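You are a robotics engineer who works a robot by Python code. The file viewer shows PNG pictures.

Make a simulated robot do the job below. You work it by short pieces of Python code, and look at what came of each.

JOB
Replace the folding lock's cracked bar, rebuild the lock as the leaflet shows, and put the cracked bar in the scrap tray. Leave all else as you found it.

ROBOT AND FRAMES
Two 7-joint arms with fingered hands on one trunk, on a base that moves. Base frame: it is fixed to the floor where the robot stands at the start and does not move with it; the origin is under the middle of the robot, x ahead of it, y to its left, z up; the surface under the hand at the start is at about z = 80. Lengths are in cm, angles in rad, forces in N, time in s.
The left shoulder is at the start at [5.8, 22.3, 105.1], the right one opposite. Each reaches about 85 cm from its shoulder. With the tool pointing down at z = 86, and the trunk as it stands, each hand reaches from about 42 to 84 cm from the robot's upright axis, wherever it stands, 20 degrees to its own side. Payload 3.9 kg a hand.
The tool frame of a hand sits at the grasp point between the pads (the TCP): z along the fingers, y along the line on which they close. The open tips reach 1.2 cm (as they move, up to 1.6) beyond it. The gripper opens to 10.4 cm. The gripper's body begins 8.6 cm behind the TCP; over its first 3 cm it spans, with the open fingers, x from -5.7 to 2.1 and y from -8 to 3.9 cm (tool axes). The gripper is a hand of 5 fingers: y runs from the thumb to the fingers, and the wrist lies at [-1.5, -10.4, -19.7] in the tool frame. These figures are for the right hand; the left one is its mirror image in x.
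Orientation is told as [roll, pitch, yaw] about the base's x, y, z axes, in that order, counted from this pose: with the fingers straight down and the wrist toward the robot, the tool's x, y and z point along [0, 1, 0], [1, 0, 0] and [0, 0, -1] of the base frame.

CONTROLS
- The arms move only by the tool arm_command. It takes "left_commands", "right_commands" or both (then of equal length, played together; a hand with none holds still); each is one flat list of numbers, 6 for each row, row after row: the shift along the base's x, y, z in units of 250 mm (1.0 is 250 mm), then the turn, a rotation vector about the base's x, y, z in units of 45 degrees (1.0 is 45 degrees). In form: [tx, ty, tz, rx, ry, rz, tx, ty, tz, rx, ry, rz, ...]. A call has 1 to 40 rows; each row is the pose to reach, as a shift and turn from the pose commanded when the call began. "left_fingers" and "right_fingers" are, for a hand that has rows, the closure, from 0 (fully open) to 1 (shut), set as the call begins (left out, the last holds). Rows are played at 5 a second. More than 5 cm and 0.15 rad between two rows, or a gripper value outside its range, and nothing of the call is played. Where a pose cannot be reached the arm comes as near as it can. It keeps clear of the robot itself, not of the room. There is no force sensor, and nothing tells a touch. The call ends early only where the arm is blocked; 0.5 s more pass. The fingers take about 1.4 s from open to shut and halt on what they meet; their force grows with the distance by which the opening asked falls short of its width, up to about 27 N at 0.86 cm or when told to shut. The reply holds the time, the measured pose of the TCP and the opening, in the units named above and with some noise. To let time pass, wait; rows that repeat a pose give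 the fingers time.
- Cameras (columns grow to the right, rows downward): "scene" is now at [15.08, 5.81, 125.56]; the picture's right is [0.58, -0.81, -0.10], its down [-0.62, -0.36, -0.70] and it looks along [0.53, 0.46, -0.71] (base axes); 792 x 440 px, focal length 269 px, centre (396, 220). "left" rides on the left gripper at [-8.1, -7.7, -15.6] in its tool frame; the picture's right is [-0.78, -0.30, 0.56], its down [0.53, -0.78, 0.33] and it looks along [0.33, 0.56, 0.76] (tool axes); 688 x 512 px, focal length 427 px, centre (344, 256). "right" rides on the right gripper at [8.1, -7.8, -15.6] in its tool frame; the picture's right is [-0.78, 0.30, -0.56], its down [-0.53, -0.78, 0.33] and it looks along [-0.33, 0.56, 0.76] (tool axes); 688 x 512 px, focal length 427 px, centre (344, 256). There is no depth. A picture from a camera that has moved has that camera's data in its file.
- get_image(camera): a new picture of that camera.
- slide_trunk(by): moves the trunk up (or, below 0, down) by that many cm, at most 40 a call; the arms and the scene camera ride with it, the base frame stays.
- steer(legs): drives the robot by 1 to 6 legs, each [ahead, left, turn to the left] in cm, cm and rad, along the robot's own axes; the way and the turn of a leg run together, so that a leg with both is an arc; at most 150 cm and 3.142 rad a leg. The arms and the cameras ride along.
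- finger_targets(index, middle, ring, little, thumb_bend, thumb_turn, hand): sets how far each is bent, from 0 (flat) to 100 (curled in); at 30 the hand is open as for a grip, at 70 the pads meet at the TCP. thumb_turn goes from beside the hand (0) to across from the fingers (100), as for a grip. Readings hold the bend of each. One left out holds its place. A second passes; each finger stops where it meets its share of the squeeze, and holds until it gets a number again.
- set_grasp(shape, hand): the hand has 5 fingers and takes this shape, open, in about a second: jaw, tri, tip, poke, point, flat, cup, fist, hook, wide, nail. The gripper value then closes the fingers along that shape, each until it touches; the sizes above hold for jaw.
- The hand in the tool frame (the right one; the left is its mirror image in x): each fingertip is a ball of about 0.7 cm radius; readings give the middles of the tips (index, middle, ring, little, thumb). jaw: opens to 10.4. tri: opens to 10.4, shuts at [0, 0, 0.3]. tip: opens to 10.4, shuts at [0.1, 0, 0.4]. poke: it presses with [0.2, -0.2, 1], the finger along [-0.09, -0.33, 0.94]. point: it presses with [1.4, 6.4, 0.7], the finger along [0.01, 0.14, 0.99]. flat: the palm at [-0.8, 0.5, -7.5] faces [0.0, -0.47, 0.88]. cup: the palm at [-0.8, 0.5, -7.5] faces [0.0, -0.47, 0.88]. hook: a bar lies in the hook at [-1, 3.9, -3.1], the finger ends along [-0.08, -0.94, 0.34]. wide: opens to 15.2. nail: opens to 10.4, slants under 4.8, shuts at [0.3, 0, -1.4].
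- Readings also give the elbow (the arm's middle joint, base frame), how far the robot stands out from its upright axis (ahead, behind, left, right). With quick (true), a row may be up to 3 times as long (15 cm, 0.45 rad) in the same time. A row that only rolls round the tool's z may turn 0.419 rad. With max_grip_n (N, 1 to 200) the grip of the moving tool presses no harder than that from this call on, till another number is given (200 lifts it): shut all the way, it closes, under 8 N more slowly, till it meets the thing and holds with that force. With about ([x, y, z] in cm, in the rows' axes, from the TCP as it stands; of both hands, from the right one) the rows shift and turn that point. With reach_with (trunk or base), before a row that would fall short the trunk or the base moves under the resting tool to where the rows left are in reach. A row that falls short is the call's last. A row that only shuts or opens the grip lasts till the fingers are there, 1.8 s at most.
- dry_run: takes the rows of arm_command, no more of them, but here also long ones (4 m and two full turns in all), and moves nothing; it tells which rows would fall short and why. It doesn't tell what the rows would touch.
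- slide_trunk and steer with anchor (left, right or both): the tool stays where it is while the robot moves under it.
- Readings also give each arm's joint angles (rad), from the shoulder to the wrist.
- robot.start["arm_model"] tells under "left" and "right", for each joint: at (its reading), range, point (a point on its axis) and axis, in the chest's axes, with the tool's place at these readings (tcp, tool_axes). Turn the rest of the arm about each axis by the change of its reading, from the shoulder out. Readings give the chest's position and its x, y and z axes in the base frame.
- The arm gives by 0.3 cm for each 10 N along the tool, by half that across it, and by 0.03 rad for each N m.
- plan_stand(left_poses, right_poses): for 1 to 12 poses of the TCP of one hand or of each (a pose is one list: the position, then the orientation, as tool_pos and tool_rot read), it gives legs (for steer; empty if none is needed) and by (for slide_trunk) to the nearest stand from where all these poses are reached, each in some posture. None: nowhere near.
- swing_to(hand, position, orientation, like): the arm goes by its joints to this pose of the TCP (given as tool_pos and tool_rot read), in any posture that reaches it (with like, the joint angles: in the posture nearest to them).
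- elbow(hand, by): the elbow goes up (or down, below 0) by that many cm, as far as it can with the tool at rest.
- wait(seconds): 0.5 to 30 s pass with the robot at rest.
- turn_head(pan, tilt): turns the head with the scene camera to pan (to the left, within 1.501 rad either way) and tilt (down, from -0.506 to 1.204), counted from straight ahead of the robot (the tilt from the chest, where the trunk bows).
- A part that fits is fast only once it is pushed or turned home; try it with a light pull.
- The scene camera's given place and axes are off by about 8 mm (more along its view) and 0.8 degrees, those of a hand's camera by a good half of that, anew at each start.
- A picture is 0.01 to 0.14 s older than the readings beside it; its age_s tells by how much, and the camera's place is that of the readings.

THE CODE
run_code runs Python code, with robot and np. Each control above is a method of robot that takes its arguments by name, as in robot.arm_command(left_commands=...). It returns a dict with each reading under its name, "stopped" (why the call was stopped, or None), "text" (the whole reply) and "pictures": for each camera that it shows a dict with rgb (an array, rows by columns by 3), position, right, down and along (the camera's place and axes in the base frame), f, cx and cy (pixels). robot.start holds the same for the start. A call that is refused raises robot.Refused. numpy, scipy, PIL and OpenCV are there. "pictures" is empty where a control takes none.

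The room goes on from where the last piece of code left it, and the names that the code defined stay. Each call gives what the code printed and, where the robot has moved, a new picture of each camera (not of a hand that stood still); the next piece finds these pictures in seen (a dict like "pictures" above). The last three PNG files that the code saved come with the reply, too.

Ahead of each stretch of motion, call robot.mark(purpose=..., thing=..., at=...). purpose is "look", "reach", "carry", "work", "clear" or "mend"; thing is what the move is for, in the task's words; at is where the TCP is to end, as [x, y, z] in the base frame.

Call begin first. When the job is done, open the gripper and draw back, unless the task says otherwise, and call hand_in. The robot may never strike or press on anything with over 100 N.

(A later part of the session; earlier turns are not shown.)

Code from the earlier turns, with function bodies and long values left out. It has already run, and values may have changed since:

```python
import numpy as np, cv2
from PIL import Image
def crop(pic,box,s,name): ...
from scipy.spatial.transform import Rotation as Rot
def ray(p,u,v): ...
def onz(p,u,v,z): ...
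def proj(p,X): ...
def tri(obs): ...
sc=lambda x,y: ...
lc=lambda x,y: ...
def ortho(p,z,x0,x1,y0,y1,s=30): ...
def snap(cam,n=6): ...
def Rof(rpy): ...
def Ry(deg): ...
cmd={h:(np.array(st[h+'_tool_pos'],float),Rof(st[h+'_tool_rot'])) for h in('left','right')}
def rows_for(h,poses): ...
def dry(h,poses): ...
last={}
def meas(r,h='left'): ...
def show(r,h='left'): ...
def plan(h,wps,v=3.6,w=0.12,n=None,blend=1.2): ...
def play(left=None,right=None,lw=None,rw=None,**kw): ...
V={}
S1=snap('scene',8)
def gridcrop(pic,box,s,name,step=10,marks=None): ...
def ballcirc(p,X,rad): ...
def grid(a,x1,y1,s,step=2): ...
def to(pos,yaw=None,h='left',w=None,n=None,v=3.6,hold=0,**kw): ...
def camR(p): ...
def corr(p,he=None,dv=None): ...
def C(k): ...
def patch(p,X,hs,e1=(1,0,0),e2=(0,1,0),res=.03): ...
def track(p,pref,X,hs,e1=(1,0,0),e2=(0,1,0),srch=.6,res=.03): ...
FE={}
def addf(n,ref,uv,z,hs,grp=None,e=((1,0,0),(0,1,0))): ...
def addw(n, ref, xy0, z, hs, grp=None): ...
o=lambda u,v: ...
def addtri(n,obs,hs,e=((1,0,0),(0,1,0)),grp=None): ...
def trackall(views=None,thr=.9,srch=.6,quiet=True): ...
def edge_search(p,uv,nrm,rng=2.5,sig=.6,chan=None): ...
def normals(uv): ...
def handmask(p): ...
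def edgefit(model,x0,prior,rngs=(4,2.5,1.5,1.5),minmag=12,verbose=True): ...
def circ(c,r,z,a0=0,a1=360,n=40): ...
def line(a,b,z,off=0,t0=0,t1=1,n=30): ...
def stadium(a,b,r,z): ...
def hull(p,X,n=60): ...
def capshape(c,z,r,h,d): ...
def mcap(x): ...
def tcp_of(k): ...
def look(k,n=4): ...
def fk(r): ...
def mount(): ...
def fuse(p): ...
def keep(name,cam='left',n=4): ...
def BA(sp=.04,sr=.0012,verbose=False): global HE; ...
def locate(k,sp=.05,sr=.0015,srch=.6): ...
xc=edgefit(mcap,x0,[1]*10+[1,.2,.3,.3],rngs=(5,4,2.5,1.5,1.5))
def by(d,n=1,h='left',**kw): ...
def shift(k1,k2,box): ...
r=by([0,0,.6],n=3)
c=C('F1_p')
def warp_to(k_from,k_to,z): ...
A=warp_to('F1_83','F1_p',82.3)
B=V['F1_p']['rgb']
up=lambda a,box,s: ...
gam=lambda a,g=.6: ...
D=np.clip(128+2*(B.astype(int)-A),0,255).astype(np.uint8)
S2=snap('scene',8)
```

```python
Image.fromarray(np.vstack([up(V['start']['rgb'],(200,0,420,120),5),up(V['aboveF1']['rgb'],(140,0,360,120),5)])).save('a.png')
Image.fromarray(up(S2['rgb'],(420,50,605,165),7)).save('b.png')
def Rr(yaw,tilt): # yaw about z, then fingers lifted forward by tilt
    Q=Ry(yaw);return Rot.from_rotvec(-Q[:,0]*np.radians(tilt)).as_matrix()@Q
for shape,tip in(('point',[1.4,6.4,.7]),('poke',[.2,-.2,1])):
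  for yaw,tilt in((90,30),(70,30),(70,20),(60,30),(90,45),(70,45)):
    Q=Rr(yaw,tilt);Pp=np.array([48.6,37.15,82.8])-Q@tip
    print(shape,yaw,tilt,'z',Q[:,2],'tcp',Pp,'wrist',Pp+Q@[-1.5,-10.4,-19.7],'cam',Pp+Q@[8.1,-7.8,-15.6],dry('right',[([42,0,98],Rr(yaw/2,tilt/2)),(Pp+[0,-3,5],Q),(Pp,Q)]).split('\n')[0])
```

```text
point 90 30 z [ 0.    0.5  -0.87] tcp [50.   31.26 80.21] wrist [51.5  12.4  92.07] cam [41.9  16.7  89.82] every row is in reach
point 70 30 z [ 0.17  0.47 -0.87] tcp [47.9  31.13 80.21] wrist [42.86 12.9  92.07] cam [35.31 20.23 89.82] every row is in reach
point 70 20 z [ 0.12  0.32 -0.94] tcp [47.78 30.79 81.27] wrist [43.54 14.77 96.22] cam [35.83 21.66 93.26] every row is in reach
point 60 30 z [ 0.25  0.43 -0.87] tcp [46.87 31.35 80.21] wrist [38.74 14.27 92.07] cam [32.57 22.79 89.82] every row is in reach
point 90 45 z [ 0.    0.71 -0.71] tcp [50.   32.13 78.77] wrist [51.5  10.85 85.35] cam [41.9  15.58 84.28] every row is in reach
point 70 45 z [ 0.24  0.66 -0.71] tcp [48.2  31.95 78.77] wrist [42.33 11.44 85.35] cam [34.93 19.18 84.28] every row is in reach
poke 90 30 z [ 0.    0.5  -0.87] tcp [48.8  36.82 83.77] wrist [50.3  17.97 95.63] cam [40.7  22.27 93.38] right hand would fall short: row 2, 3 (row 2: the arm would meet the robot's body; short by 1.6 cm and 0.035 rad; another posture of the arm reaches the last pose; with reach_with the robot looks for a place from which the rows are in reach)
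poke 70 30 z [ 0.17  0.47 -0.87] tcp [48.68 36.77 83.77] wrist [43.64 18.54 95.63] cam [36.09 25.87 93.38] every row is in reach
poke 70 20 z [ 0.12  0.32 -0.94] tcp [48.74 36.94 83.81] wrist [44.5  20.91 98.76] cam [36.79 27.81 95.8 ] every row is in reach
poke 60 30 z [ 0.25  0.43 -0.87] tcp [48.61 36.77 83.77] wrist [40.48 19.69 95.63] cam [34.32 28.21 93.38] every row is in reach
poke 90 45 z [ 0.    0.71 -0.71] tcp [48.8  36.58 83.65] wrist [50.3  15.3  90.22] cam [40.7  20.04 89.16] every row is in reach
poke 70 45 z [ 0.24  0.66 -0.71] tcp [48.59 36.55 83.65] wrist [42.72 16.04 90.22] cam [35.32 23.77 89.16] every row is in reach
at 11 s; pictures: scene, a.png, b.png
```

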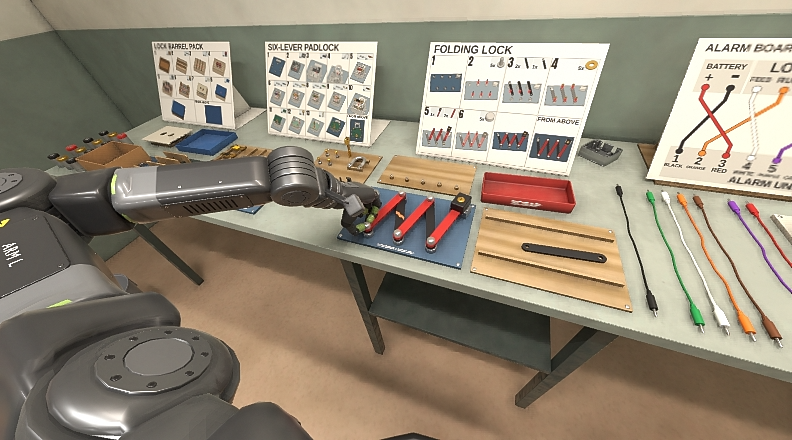

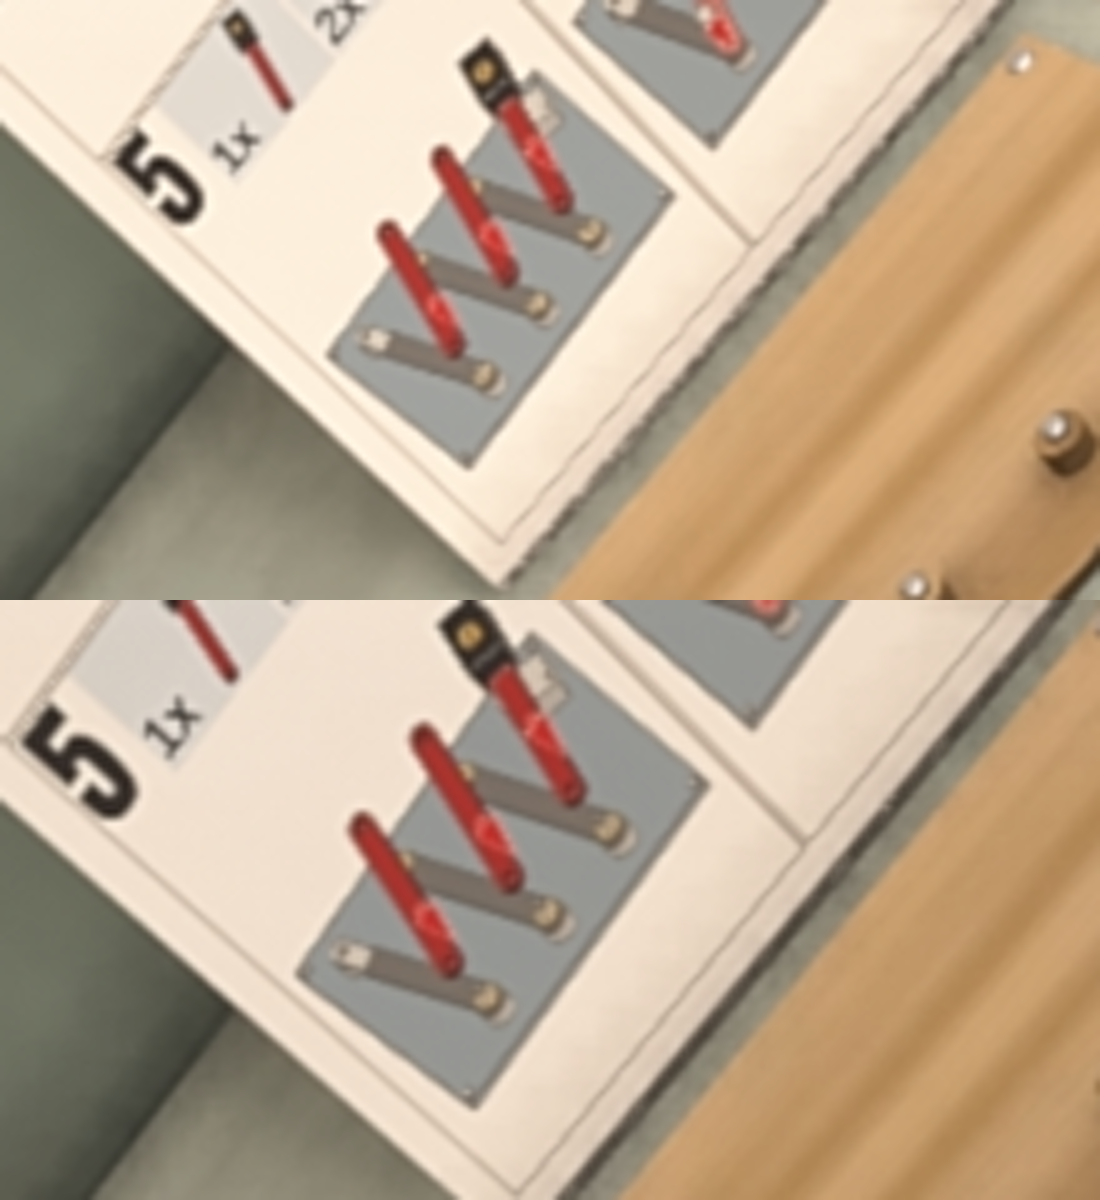

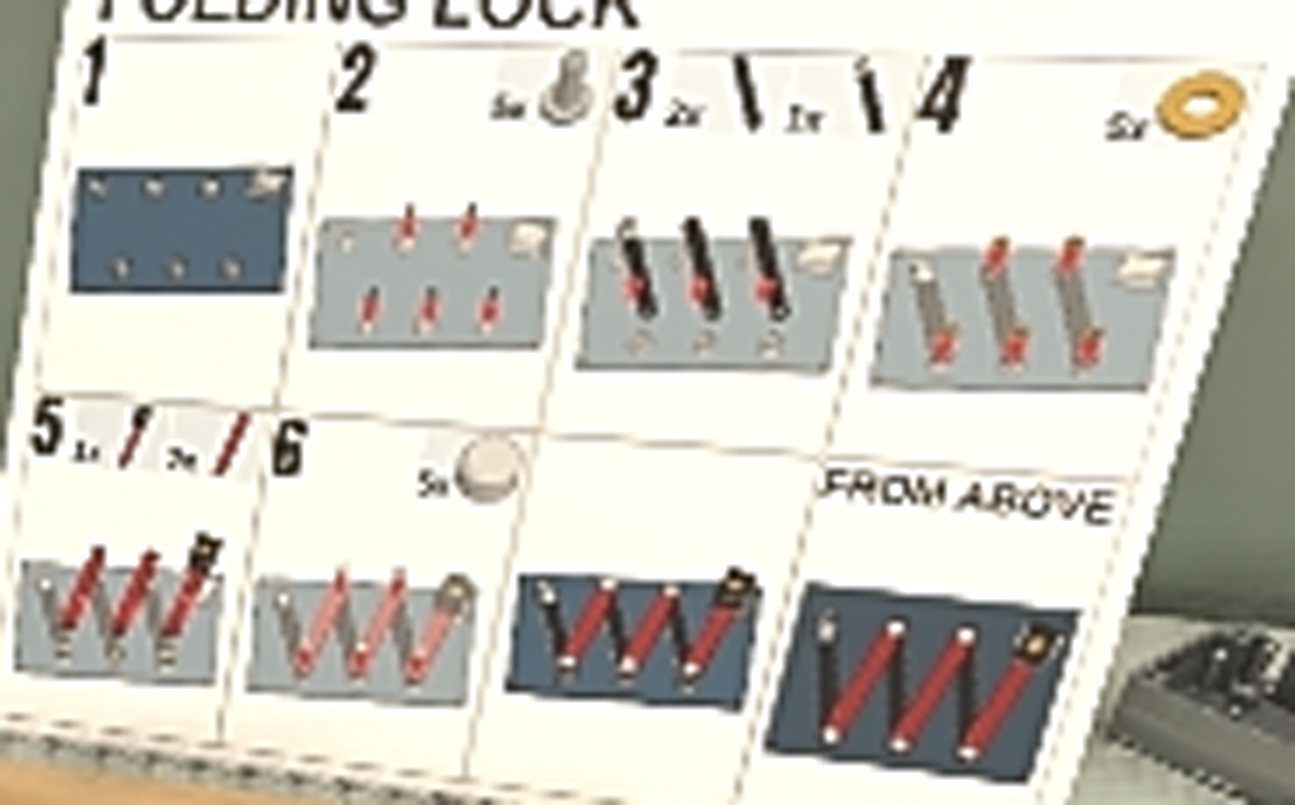

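```python
robot.mark(purpose='reach',thing='first red bar: hold it down while its caps are pulled',at=[49.4,36.7,83.7])
r=robot.set_grasp(shape='poke',hand='right');last['r']=r;show(r,'right');print(r['right_fingertips'])
PK=np.array([.2,-.2,1])
for yaw,tilt in((90,35),(85,35),(80,35),(80,30),(80,40),(75,35)):
    Q=Rr(yaw,tilt);Pp=np.array([49.4,37.12,82.8])-Q@PK
    ps=plan('right',[([46,5,98],Rr(yaw*.6,tilt*.5)),(Pp+[0,-5,8],Q),(Pp+[0,0,1.8],Q)],v=4.2,w=.13,blend=2)
    print(yaw,tilt,len(ps),'cam',Pp+Q@[8.1,-7.8,-15.6],dry('right',ps+[(Pp+[0,0,-.6],Q)]))
```

```text
t 13.0 stopped None pos [ 38.09 -24.1   99.94] err [ 0.09 -0.1  -0.06] rot [-0.001, 0.001, 0.0] w 0.03 tips [0.26, 0.32, 0.4] [1.16, 0.12, -3.93] chest [1.89, -0.03, 105.61]
[[0.26, 0.32, 0.4], [-0.85, -0.31, -4.14], [-2.51, -0.86, -5.05], [-3.94, -0.96, -5.56], [1.16, 0.12, -3.93]]
90 35 19 cam [41.5  21.37 92.04] right hand would fall short: row 14, 15, 16, 17, 18, 19, 20 (row 14: joint 7 at its end (1 is at the shoulder); short by 2.9 cm and 0.07 rad; another posture of the arm reaches the last pose; with reach_with the robot looks for a place from which the rows are in reach)
right fingertips at the last pose, as now bent (base frame): [[49.4, 37.0, 83.1], [50.5, 33.9, 86.5], [52.1, 33.0, 86.8], [53.5, 32.5, 87.4], [48.6, 34.4, 86.5]]
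85 35 18 cam [40.16 22.12 92.04] every row is in reach
right fingertips at the last pose, as now bent (base frame): [[49.4, 37.0, 83.1], [50.2, 33.8, 86.5], [51.7, 32.8, 86.8], [53.1, 32.2, 87.4], [48.4, 34.5, 86.5]]
80 35 18 cam [38.89 22.98 92.04] every row is in reach
right fingertips at the last pose, as now bent (base frame): [[49.4, 37.0, 83.1], [49.9, 33.7, 86.5], [51.4, 32.6, 86.8], [52.7, 31.9, 87.4], [48.2, 34.6, 86.5]]
80 30 18 cam [39.04 23.84 93.38] right hand would fall short: row 16 (row 16: the arm would meet the robot's body; short by 2.5 cm and 0.017 rad; another posture of the arm reaches the last pose; with reach_with the robot looks for a place from which the rows are in reach)
right fingertips at the last pose, as now bent (base frame): [[49.4, 37.1, 83.1], [50.0, 34.1, 86.7], [51.4, 33.0, 87.2], [52.7, 32.4, 87.7], [48.2, 34.9, 86.7]]
80 40 18 cam [38.76 22.25 90.63] every row is in reach
right fingertips at the last pose, as now bent (base frame): [[49.4, 37.0, 83.1], [49.9, 33.4, 86.2], [51.3, 32.2, 86.5], [52.6, 31.5, 87.0], [48.1, 34.2, 86.2]]
75 35 18 cam [37.69 23.95 92.04] every row is in reach
right fingertips at the last pose, as now bent (base frame): [[49.4, 37.0, 83.1], [49.7, 33.7, 86.5], [51.0, 32.5, 86.8], [52.2, 31.6, 87.4], [47.9, 34.7, 86.5]]
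at 13 s; pictures: scene, right
```

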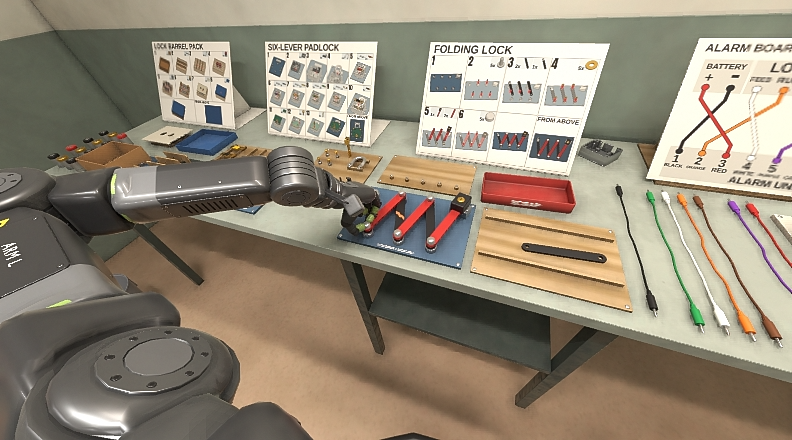

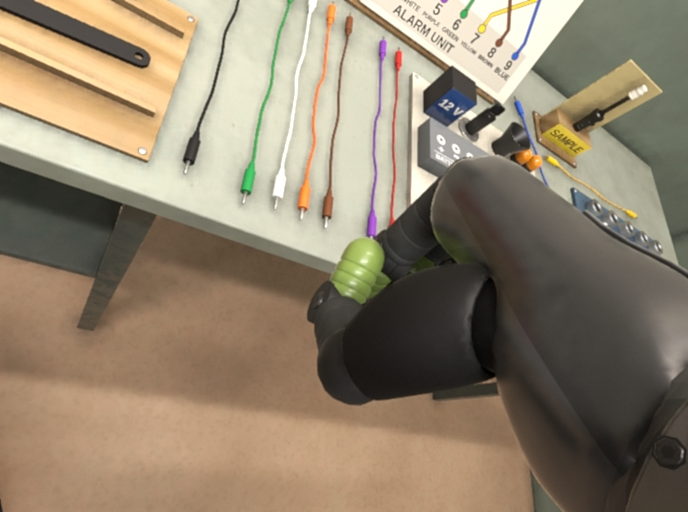

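```python
Qh=Rr(78,33);Ph=np.array([49.4,37.12,82.8])-Qh@PK
ps=plan('right',[([46,5,98],Rr(78*.6,33*.5)),(Ph+[0,-5,8],Qh),(Ph+[0,0,2.2],Qh)],v=4.2,w=.13,blend=2)
t=dry('right',ps+[(Ph+[0,0,-.6],Qh)]);print(t)
if t.startswith('every'):
    robot.mark(purpose='mend',thing='front pin of the first red bar: lower it back into its nest',at=[41.5,37.5,82.45])
    r=by([0,0,-.4],n=2)
    robot.mark(purpose='reach',thing='first red bar: hold it down while its caps are pulled',at=list(Ph))
    r=play(left=[cmd['left']],right=ps,lw=2.9)
    P_,Q_=look('hold0')
    S3=snap('scene',8);Image.fromarray(up(S3['rgb'],(320,130,520,260),6)).save('a.png')
```

```text
every row is in reach
right fingertips at the last pose, as now bent (base frame): [[49.4, 37.1, 83.1], [49.9, 33.9, 86.6], [51.2, 32.7, 87.0], [52.5, 32.0, 87.5], [48.1, 34.8, 86.6]]
t 13.8 stopped None pos [41.53 37.54 82.58] err [-0.05 -0.2   0.18] rot [-0.002, 0.001, 0.002] w 0.97 tips [-0.25, 1.11, -1.4] [-0.29, -1.33, -1.47] chest [1.89, -0.02, 105.61]
t 19.5 stopped None pos [41.55 37.53 82.44] err [-0.03 -0.21  0.04] rot [-0.004, 0.001, 0.0] w 2.88 tips [-0.22, 2.11, -1.36] [-0.16, -2.16, -1.54] chest [2.0, 0.29, 105.8]
t 19.5 stopped None pos [49.51 36.74 86.06] err [-0.01  0.03  0.11] rot [0.006, -0.577, 1.36] w 0.03 tips [0.19, 0.02, 0.29] [0.71, -0.29, -4.12] chest [2.0, 0.29, 105.8]
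hold0 feat 7 rms 0.11 tcp [41.51 37.61 82.46] rpy [-0.0049, -0.0002, 0.0005] err [-0.06 -0.13  0.06]
at 20 s; pictures: scene, right, left, a.png
```

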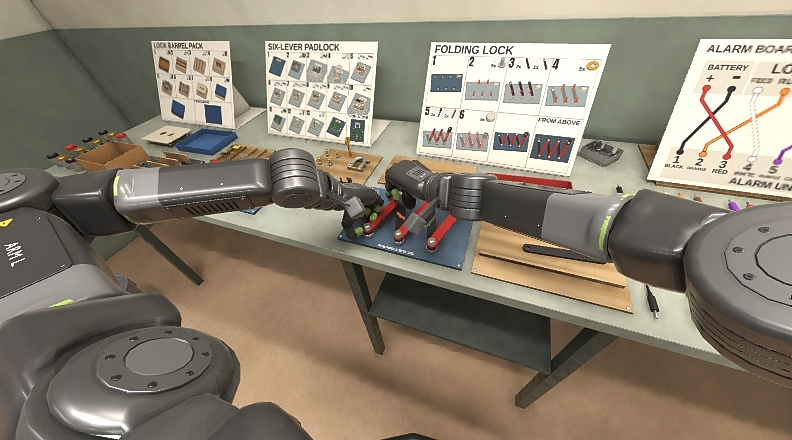

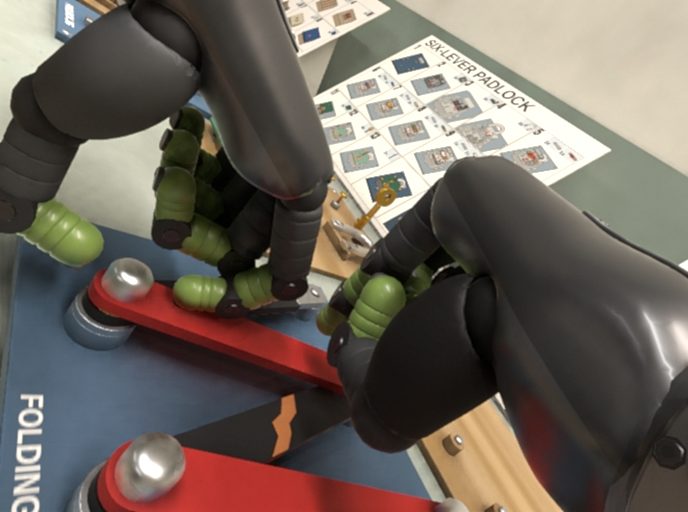

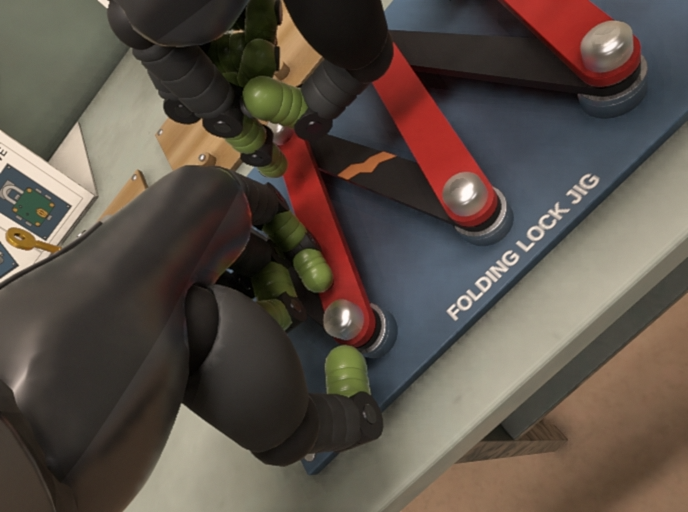

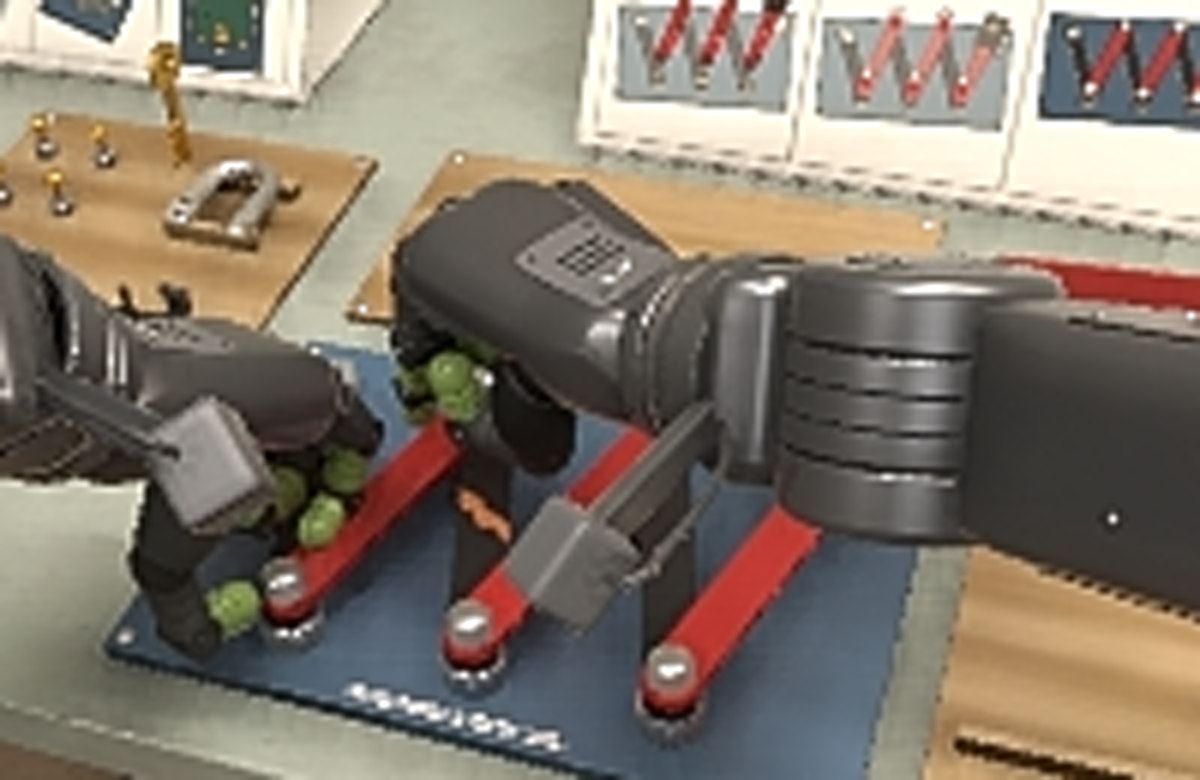

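```python
RH=snap('right',8);RH['r']=last['r']
c=C('hold0')
Image.fromarray(gam(up(RH['rgb'],(0,170,330,370),4.4),.75)).save('a.png')
Pr,Qr=meas(last['r'],'right');tp=Pr+Qr@np.array(last['r']['right_fingertips'][0]);print('right tip',tp)
gridcrop(c,(200,0,420,220),5,'b.png',marks=[(ballcirc(c,tp,.7),(0,255,255)),(proj(c,stadium(xc[:2],xc[2:4],1.0,xc[10])),(255,255,0))])
print('thumb IP',tri([(c,314,126),(RH,340,342)]),'thumb MCP',tri([(c,366,55),(RH,385,418)]))
print('capF1',proj(RH,np.r_[xc[:2],83.35]),'capF2',proj(RH,np.r_[xc[4:6],83.35]))
A=warp_to('F1_t','hold0',82.3);B=V['hold0']['rgb']
Image.fromarray(gam(np.hstack([up(A,(305,270,410,370),7),up(B,(305,270,410,370),7)]))).save('c.png')
```

```text
right tip [49.36 36.95 85.83]
thumb IP (array([46.98, 33.31, 87.96]), [array([-2.7, -3.1]), array([-4.2,  1.7])]) thumb MCP (array([47.5 , 30.27, 88.4 ]), [array([-1.9, -2.5]), array([-3.5,  1.5])])
capF1 [133.18 300.41] capF2 [158.26 494.27]
at 20 s; pictures: a.png, b.png, c.png
```

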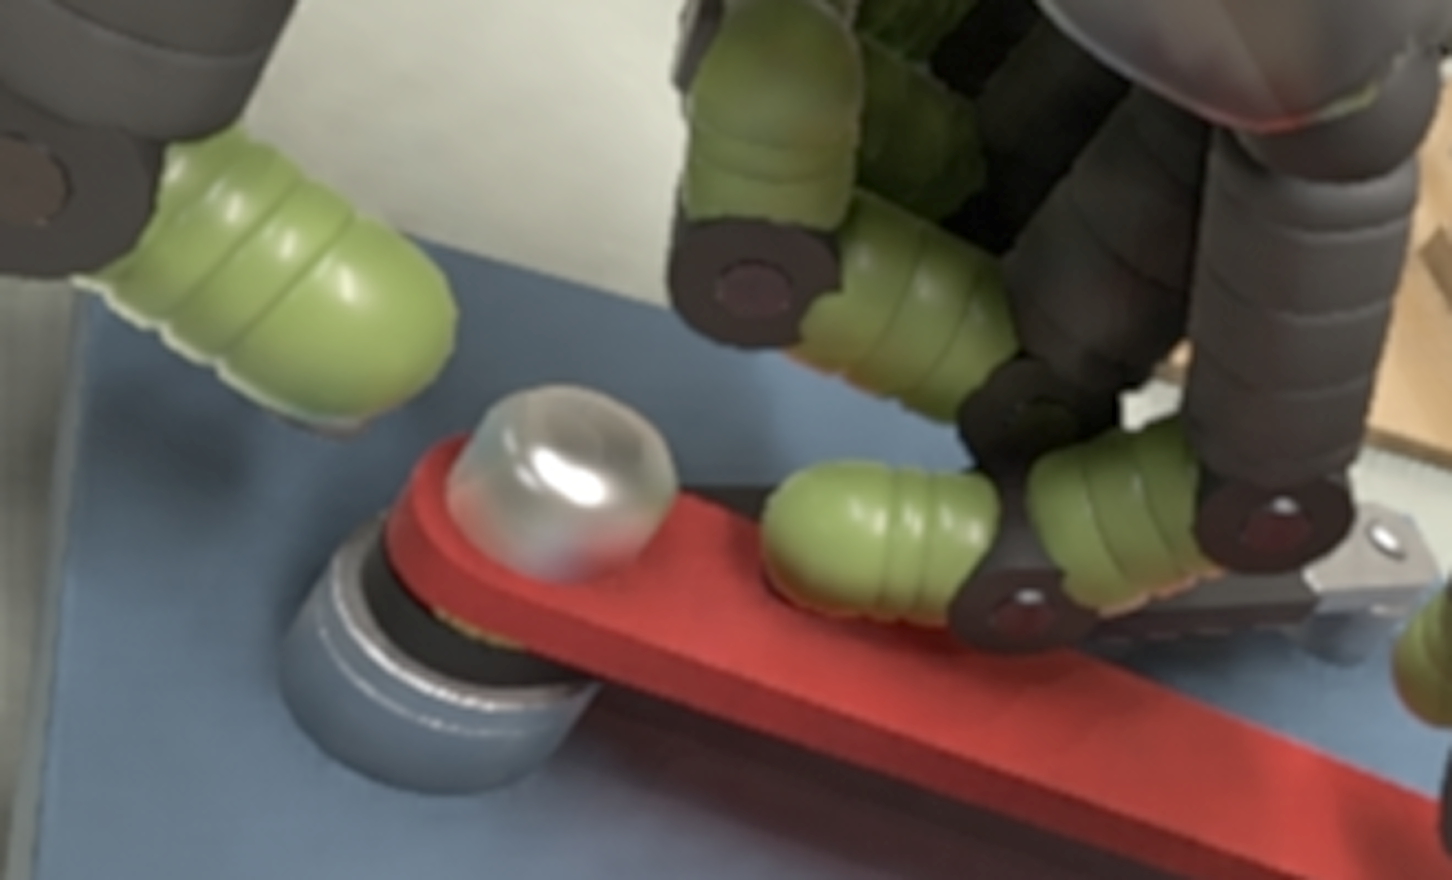

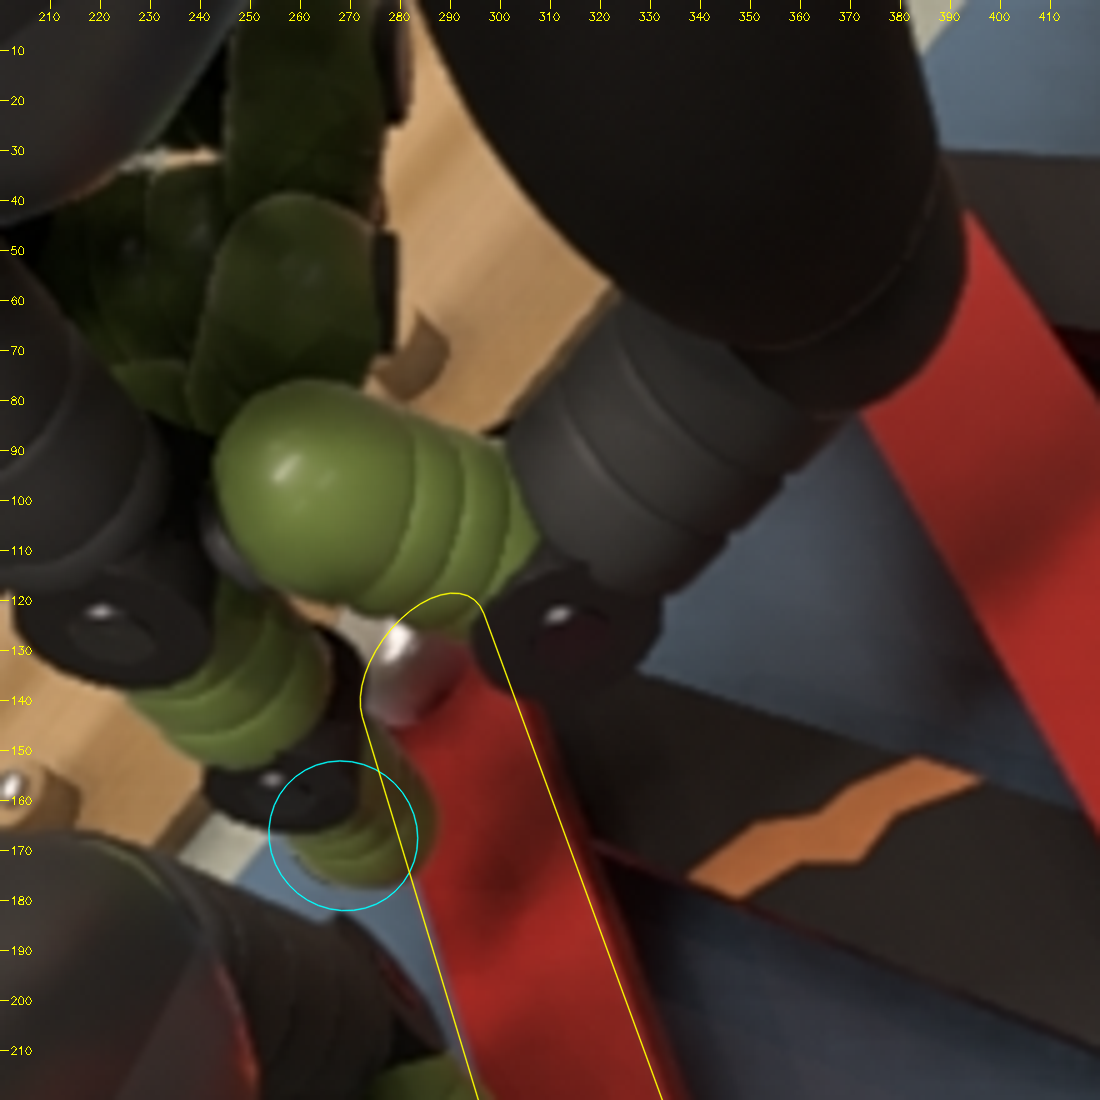

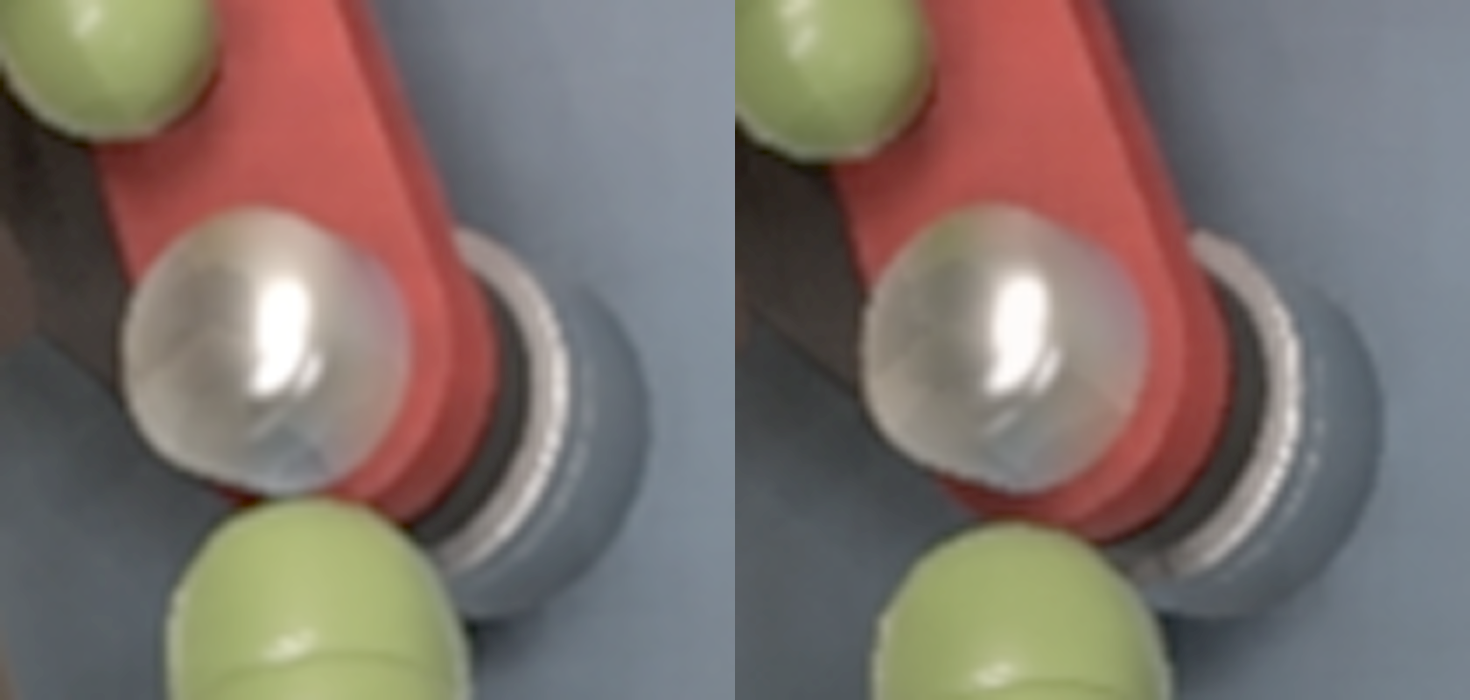

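```python
G=np.array([-.25,0.05,-1.45])
ERR=tcp_of('hold0')[0]-cmd['left'][0]
Qc=Rr(0,5);Pc=np.r_[xc[:2],83.62]-Qc@G
print(Pc,ERR)
robot.mark(purpose='work',thing='first red bar: hold it down while its caps are pulled',at=list(Ph))
r=play(left=plan('left',[(Pc-ERR,Qc)],n=4),right=plan('right',[(cmd['right'][0]+[0,.15,-2.4],Qh)],n=4))
P_,Q_=look('hold1')
c=C('hold1');gridcrop(c,(230,100,420,390),4,'a.png',marks=[(hull(c,capshape(xc[:2],*xc[10:])),(0,255,255))])
RH=snap('right',6);Image.fromarray(gam(up(RH['rgb'],(0,130,400,400),3.5),.75)).save('b.png')
```

```text
[41.77 37.51 82.17] [-0.06 -0.13  0.06]
t 20.8 stopped None pos [41.72 37.43 82.3 ] err [-0.11 -0.21  0.19] rot [-0.002, -0.091, 0.001] w 2.98 tips [-0.14, 2.21, -1.44] [-0.16, -2.16, -1.54] chest [2.02, 0.31, 105.59]
t 20.8 stopped None pos [49.49 36.56 83.98] err [-0.03 -0.3   0.43] rot [0.003, -0.58, 1.359] w 0.03 tips [0.12, 0.11, 0.29] [0.71, -0.29, -4.12] chest [2.02, 0.31, 105.59]
hold1 feat 5 rms 0.06 tcp [41.79 37.39 82.24] rpy [-0.0024, -0.0903, 0.0013] err [-0.05 -0.26  0.13]
at 21 s; pictures: scene, right, left, a.png, b.png
```

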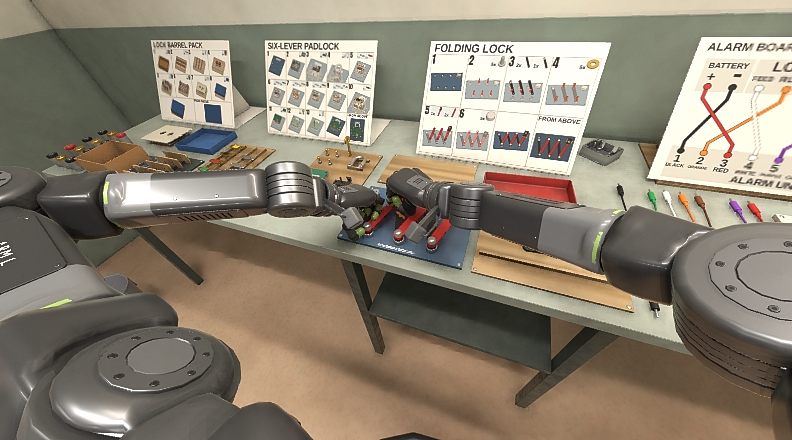

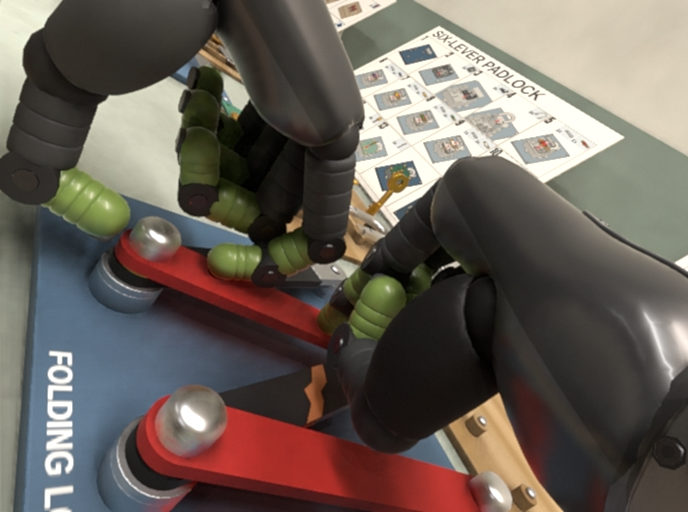

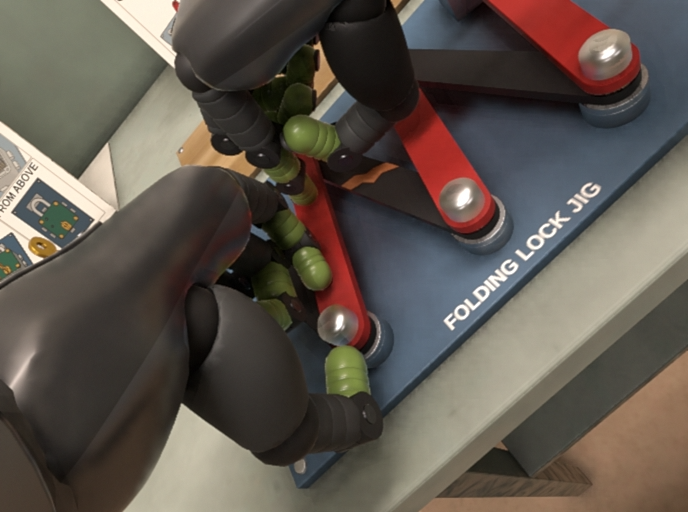

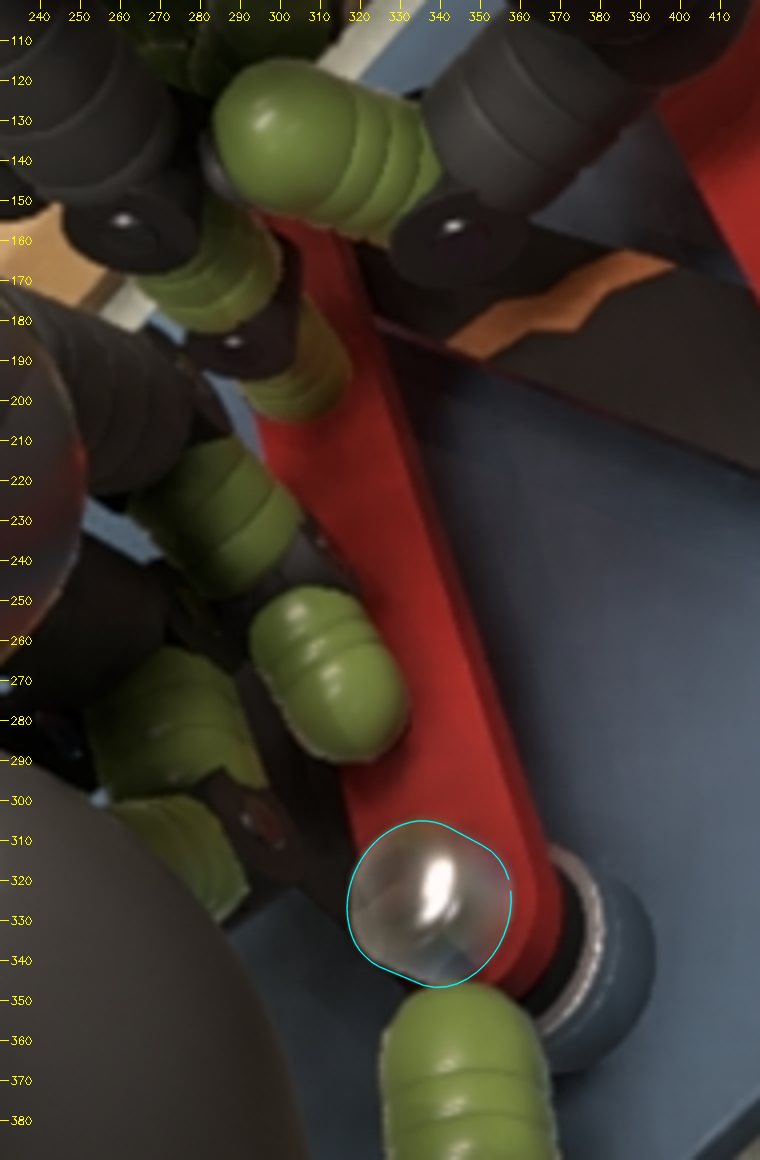

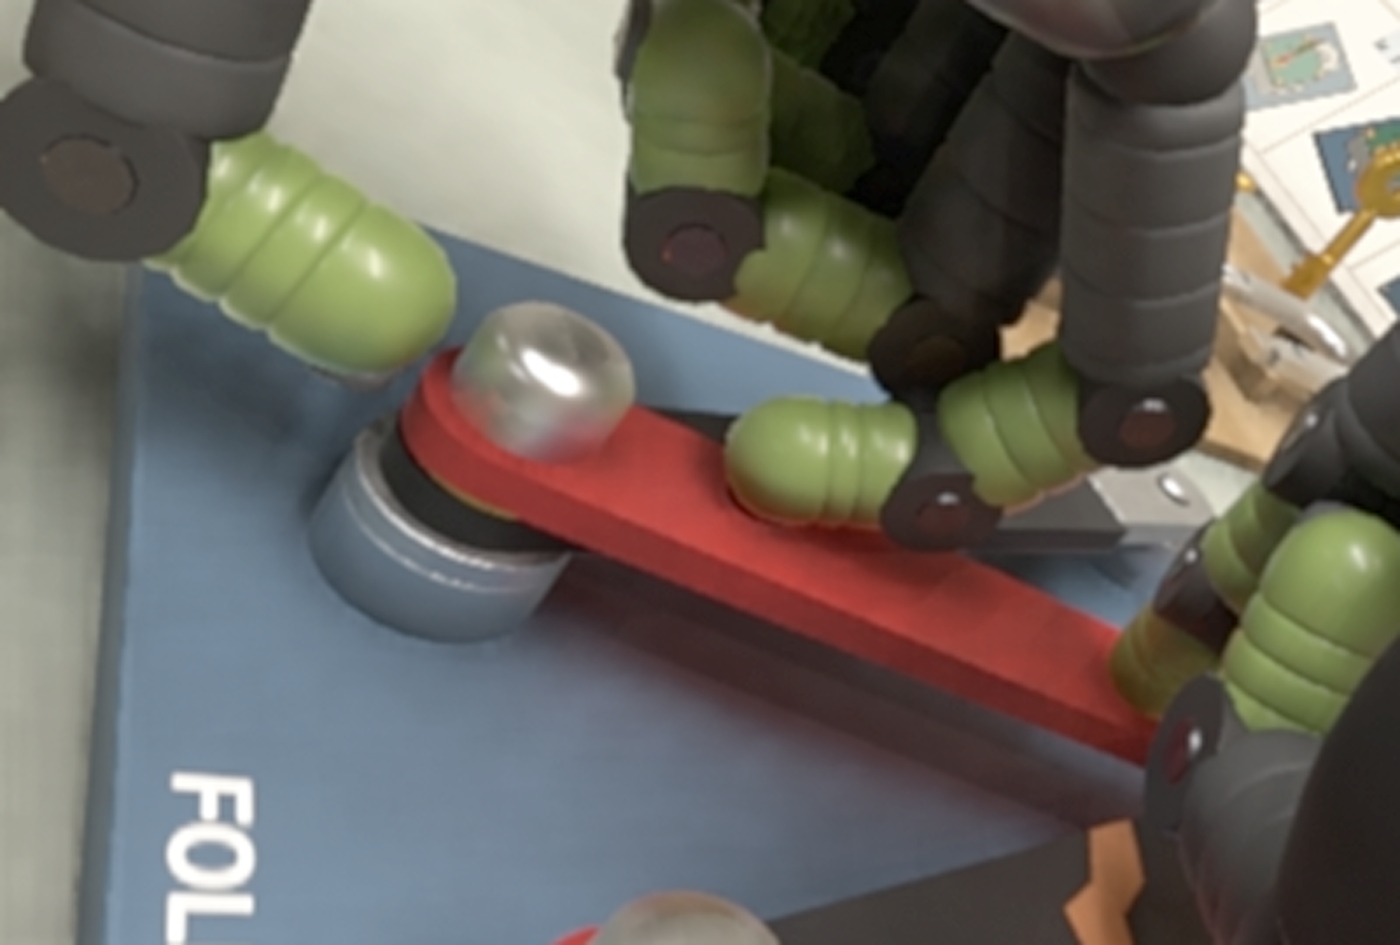

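```python
print('right tip on z=83.5:',onz(C('hold1'),304,191,83.5))
def squeeze(n,rows=1,d=(0,0,0),h='left'):
    r=by(d,n=rows,w=0,max_grip_n=n,h=h);return r
r=by([0,.15,-.5],n=2,h='right')
robot.mark(purpose='work',thing='cap on the front pin of the first red bar: pull it off',at=[41.75,37.5,84.5])
r=play(left=[cmd['left']],lw=0,max_grip_n=22)
P_,Q_=look('F1_g2');RH1=snap('right',4)
r=by([0,0,.7],n=4)
show(r,'right')
P_,Q_=look('F1_p2');RH2=snap('right',4)
Image.fromarray(gam(np.vstack([up(q['rgb'],(20,150,380,350),3.5) for q in(RH1,RH2)]),.75)).save('b.png')
Image.fromarray(np.hstack([up(V[k]['rgb'],(290,250,410,380),6) for k in('F1_g2','F1_p2')])).save('a.png')
```

```text
right tip on z=83.5: [49.77 36.78 83.5 ]
t 21.6 stopped None pos [49.52 36.54 83.78] err [ 0.   -0.47  0.73] rot [0.006, -0.583, 1.359] w 0.03 tips [0.12, 0.11, 0.29] [0.71, -0.29, -4.12] chest [1.91, 0.2, 105.59]
t 22.5 stopped None pos [41.79 37.52 82.37] err [-0.04 -0.12  0.26] rot [-0.001, -0.097, 0.003] w 2.22 tips [-0.3, 1.72, -1.36] [-0.16, -2.16, -1.54] chest [1.89, 0.18, 105.58]
F1_g2 feat 5 rms 0.05 tcp [41.83 37.47 82.4 ] rpy [-0.0025, -0.0951, 0.0034] err [-0.   -0.17  0.29]
t 25.0 stopped None pos [41.66 37.51 82.65] err [-0.17 -0.13 -0.16] rot [-0.002, -0.089, 0.003] w 0.39 tips [-0.41, 0.74, -1.42] [-0.21, -1.24, -1.52] chest [2.0, 0.24, 105.57]
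t 25.0 stopped None pos [49.66 36.69 83.74] err [ 0.14 -0.32  0.69] rot [0.005, -0.586, 1.358] w 0.03 tips [0.12, 0.11, 0.29] [0.71, -0.29, -4.12] chest [2.0, 0.24, 105.57]
F1_p2 feat 5 rms 0.06 tcp [41.65 37.51 82.64] rpy [-0.0028, -0.0879, 0.0013] err [-0.19 -0.13 -0.17]
at 25 s; pictures: scene, left, b.png, a.png
```

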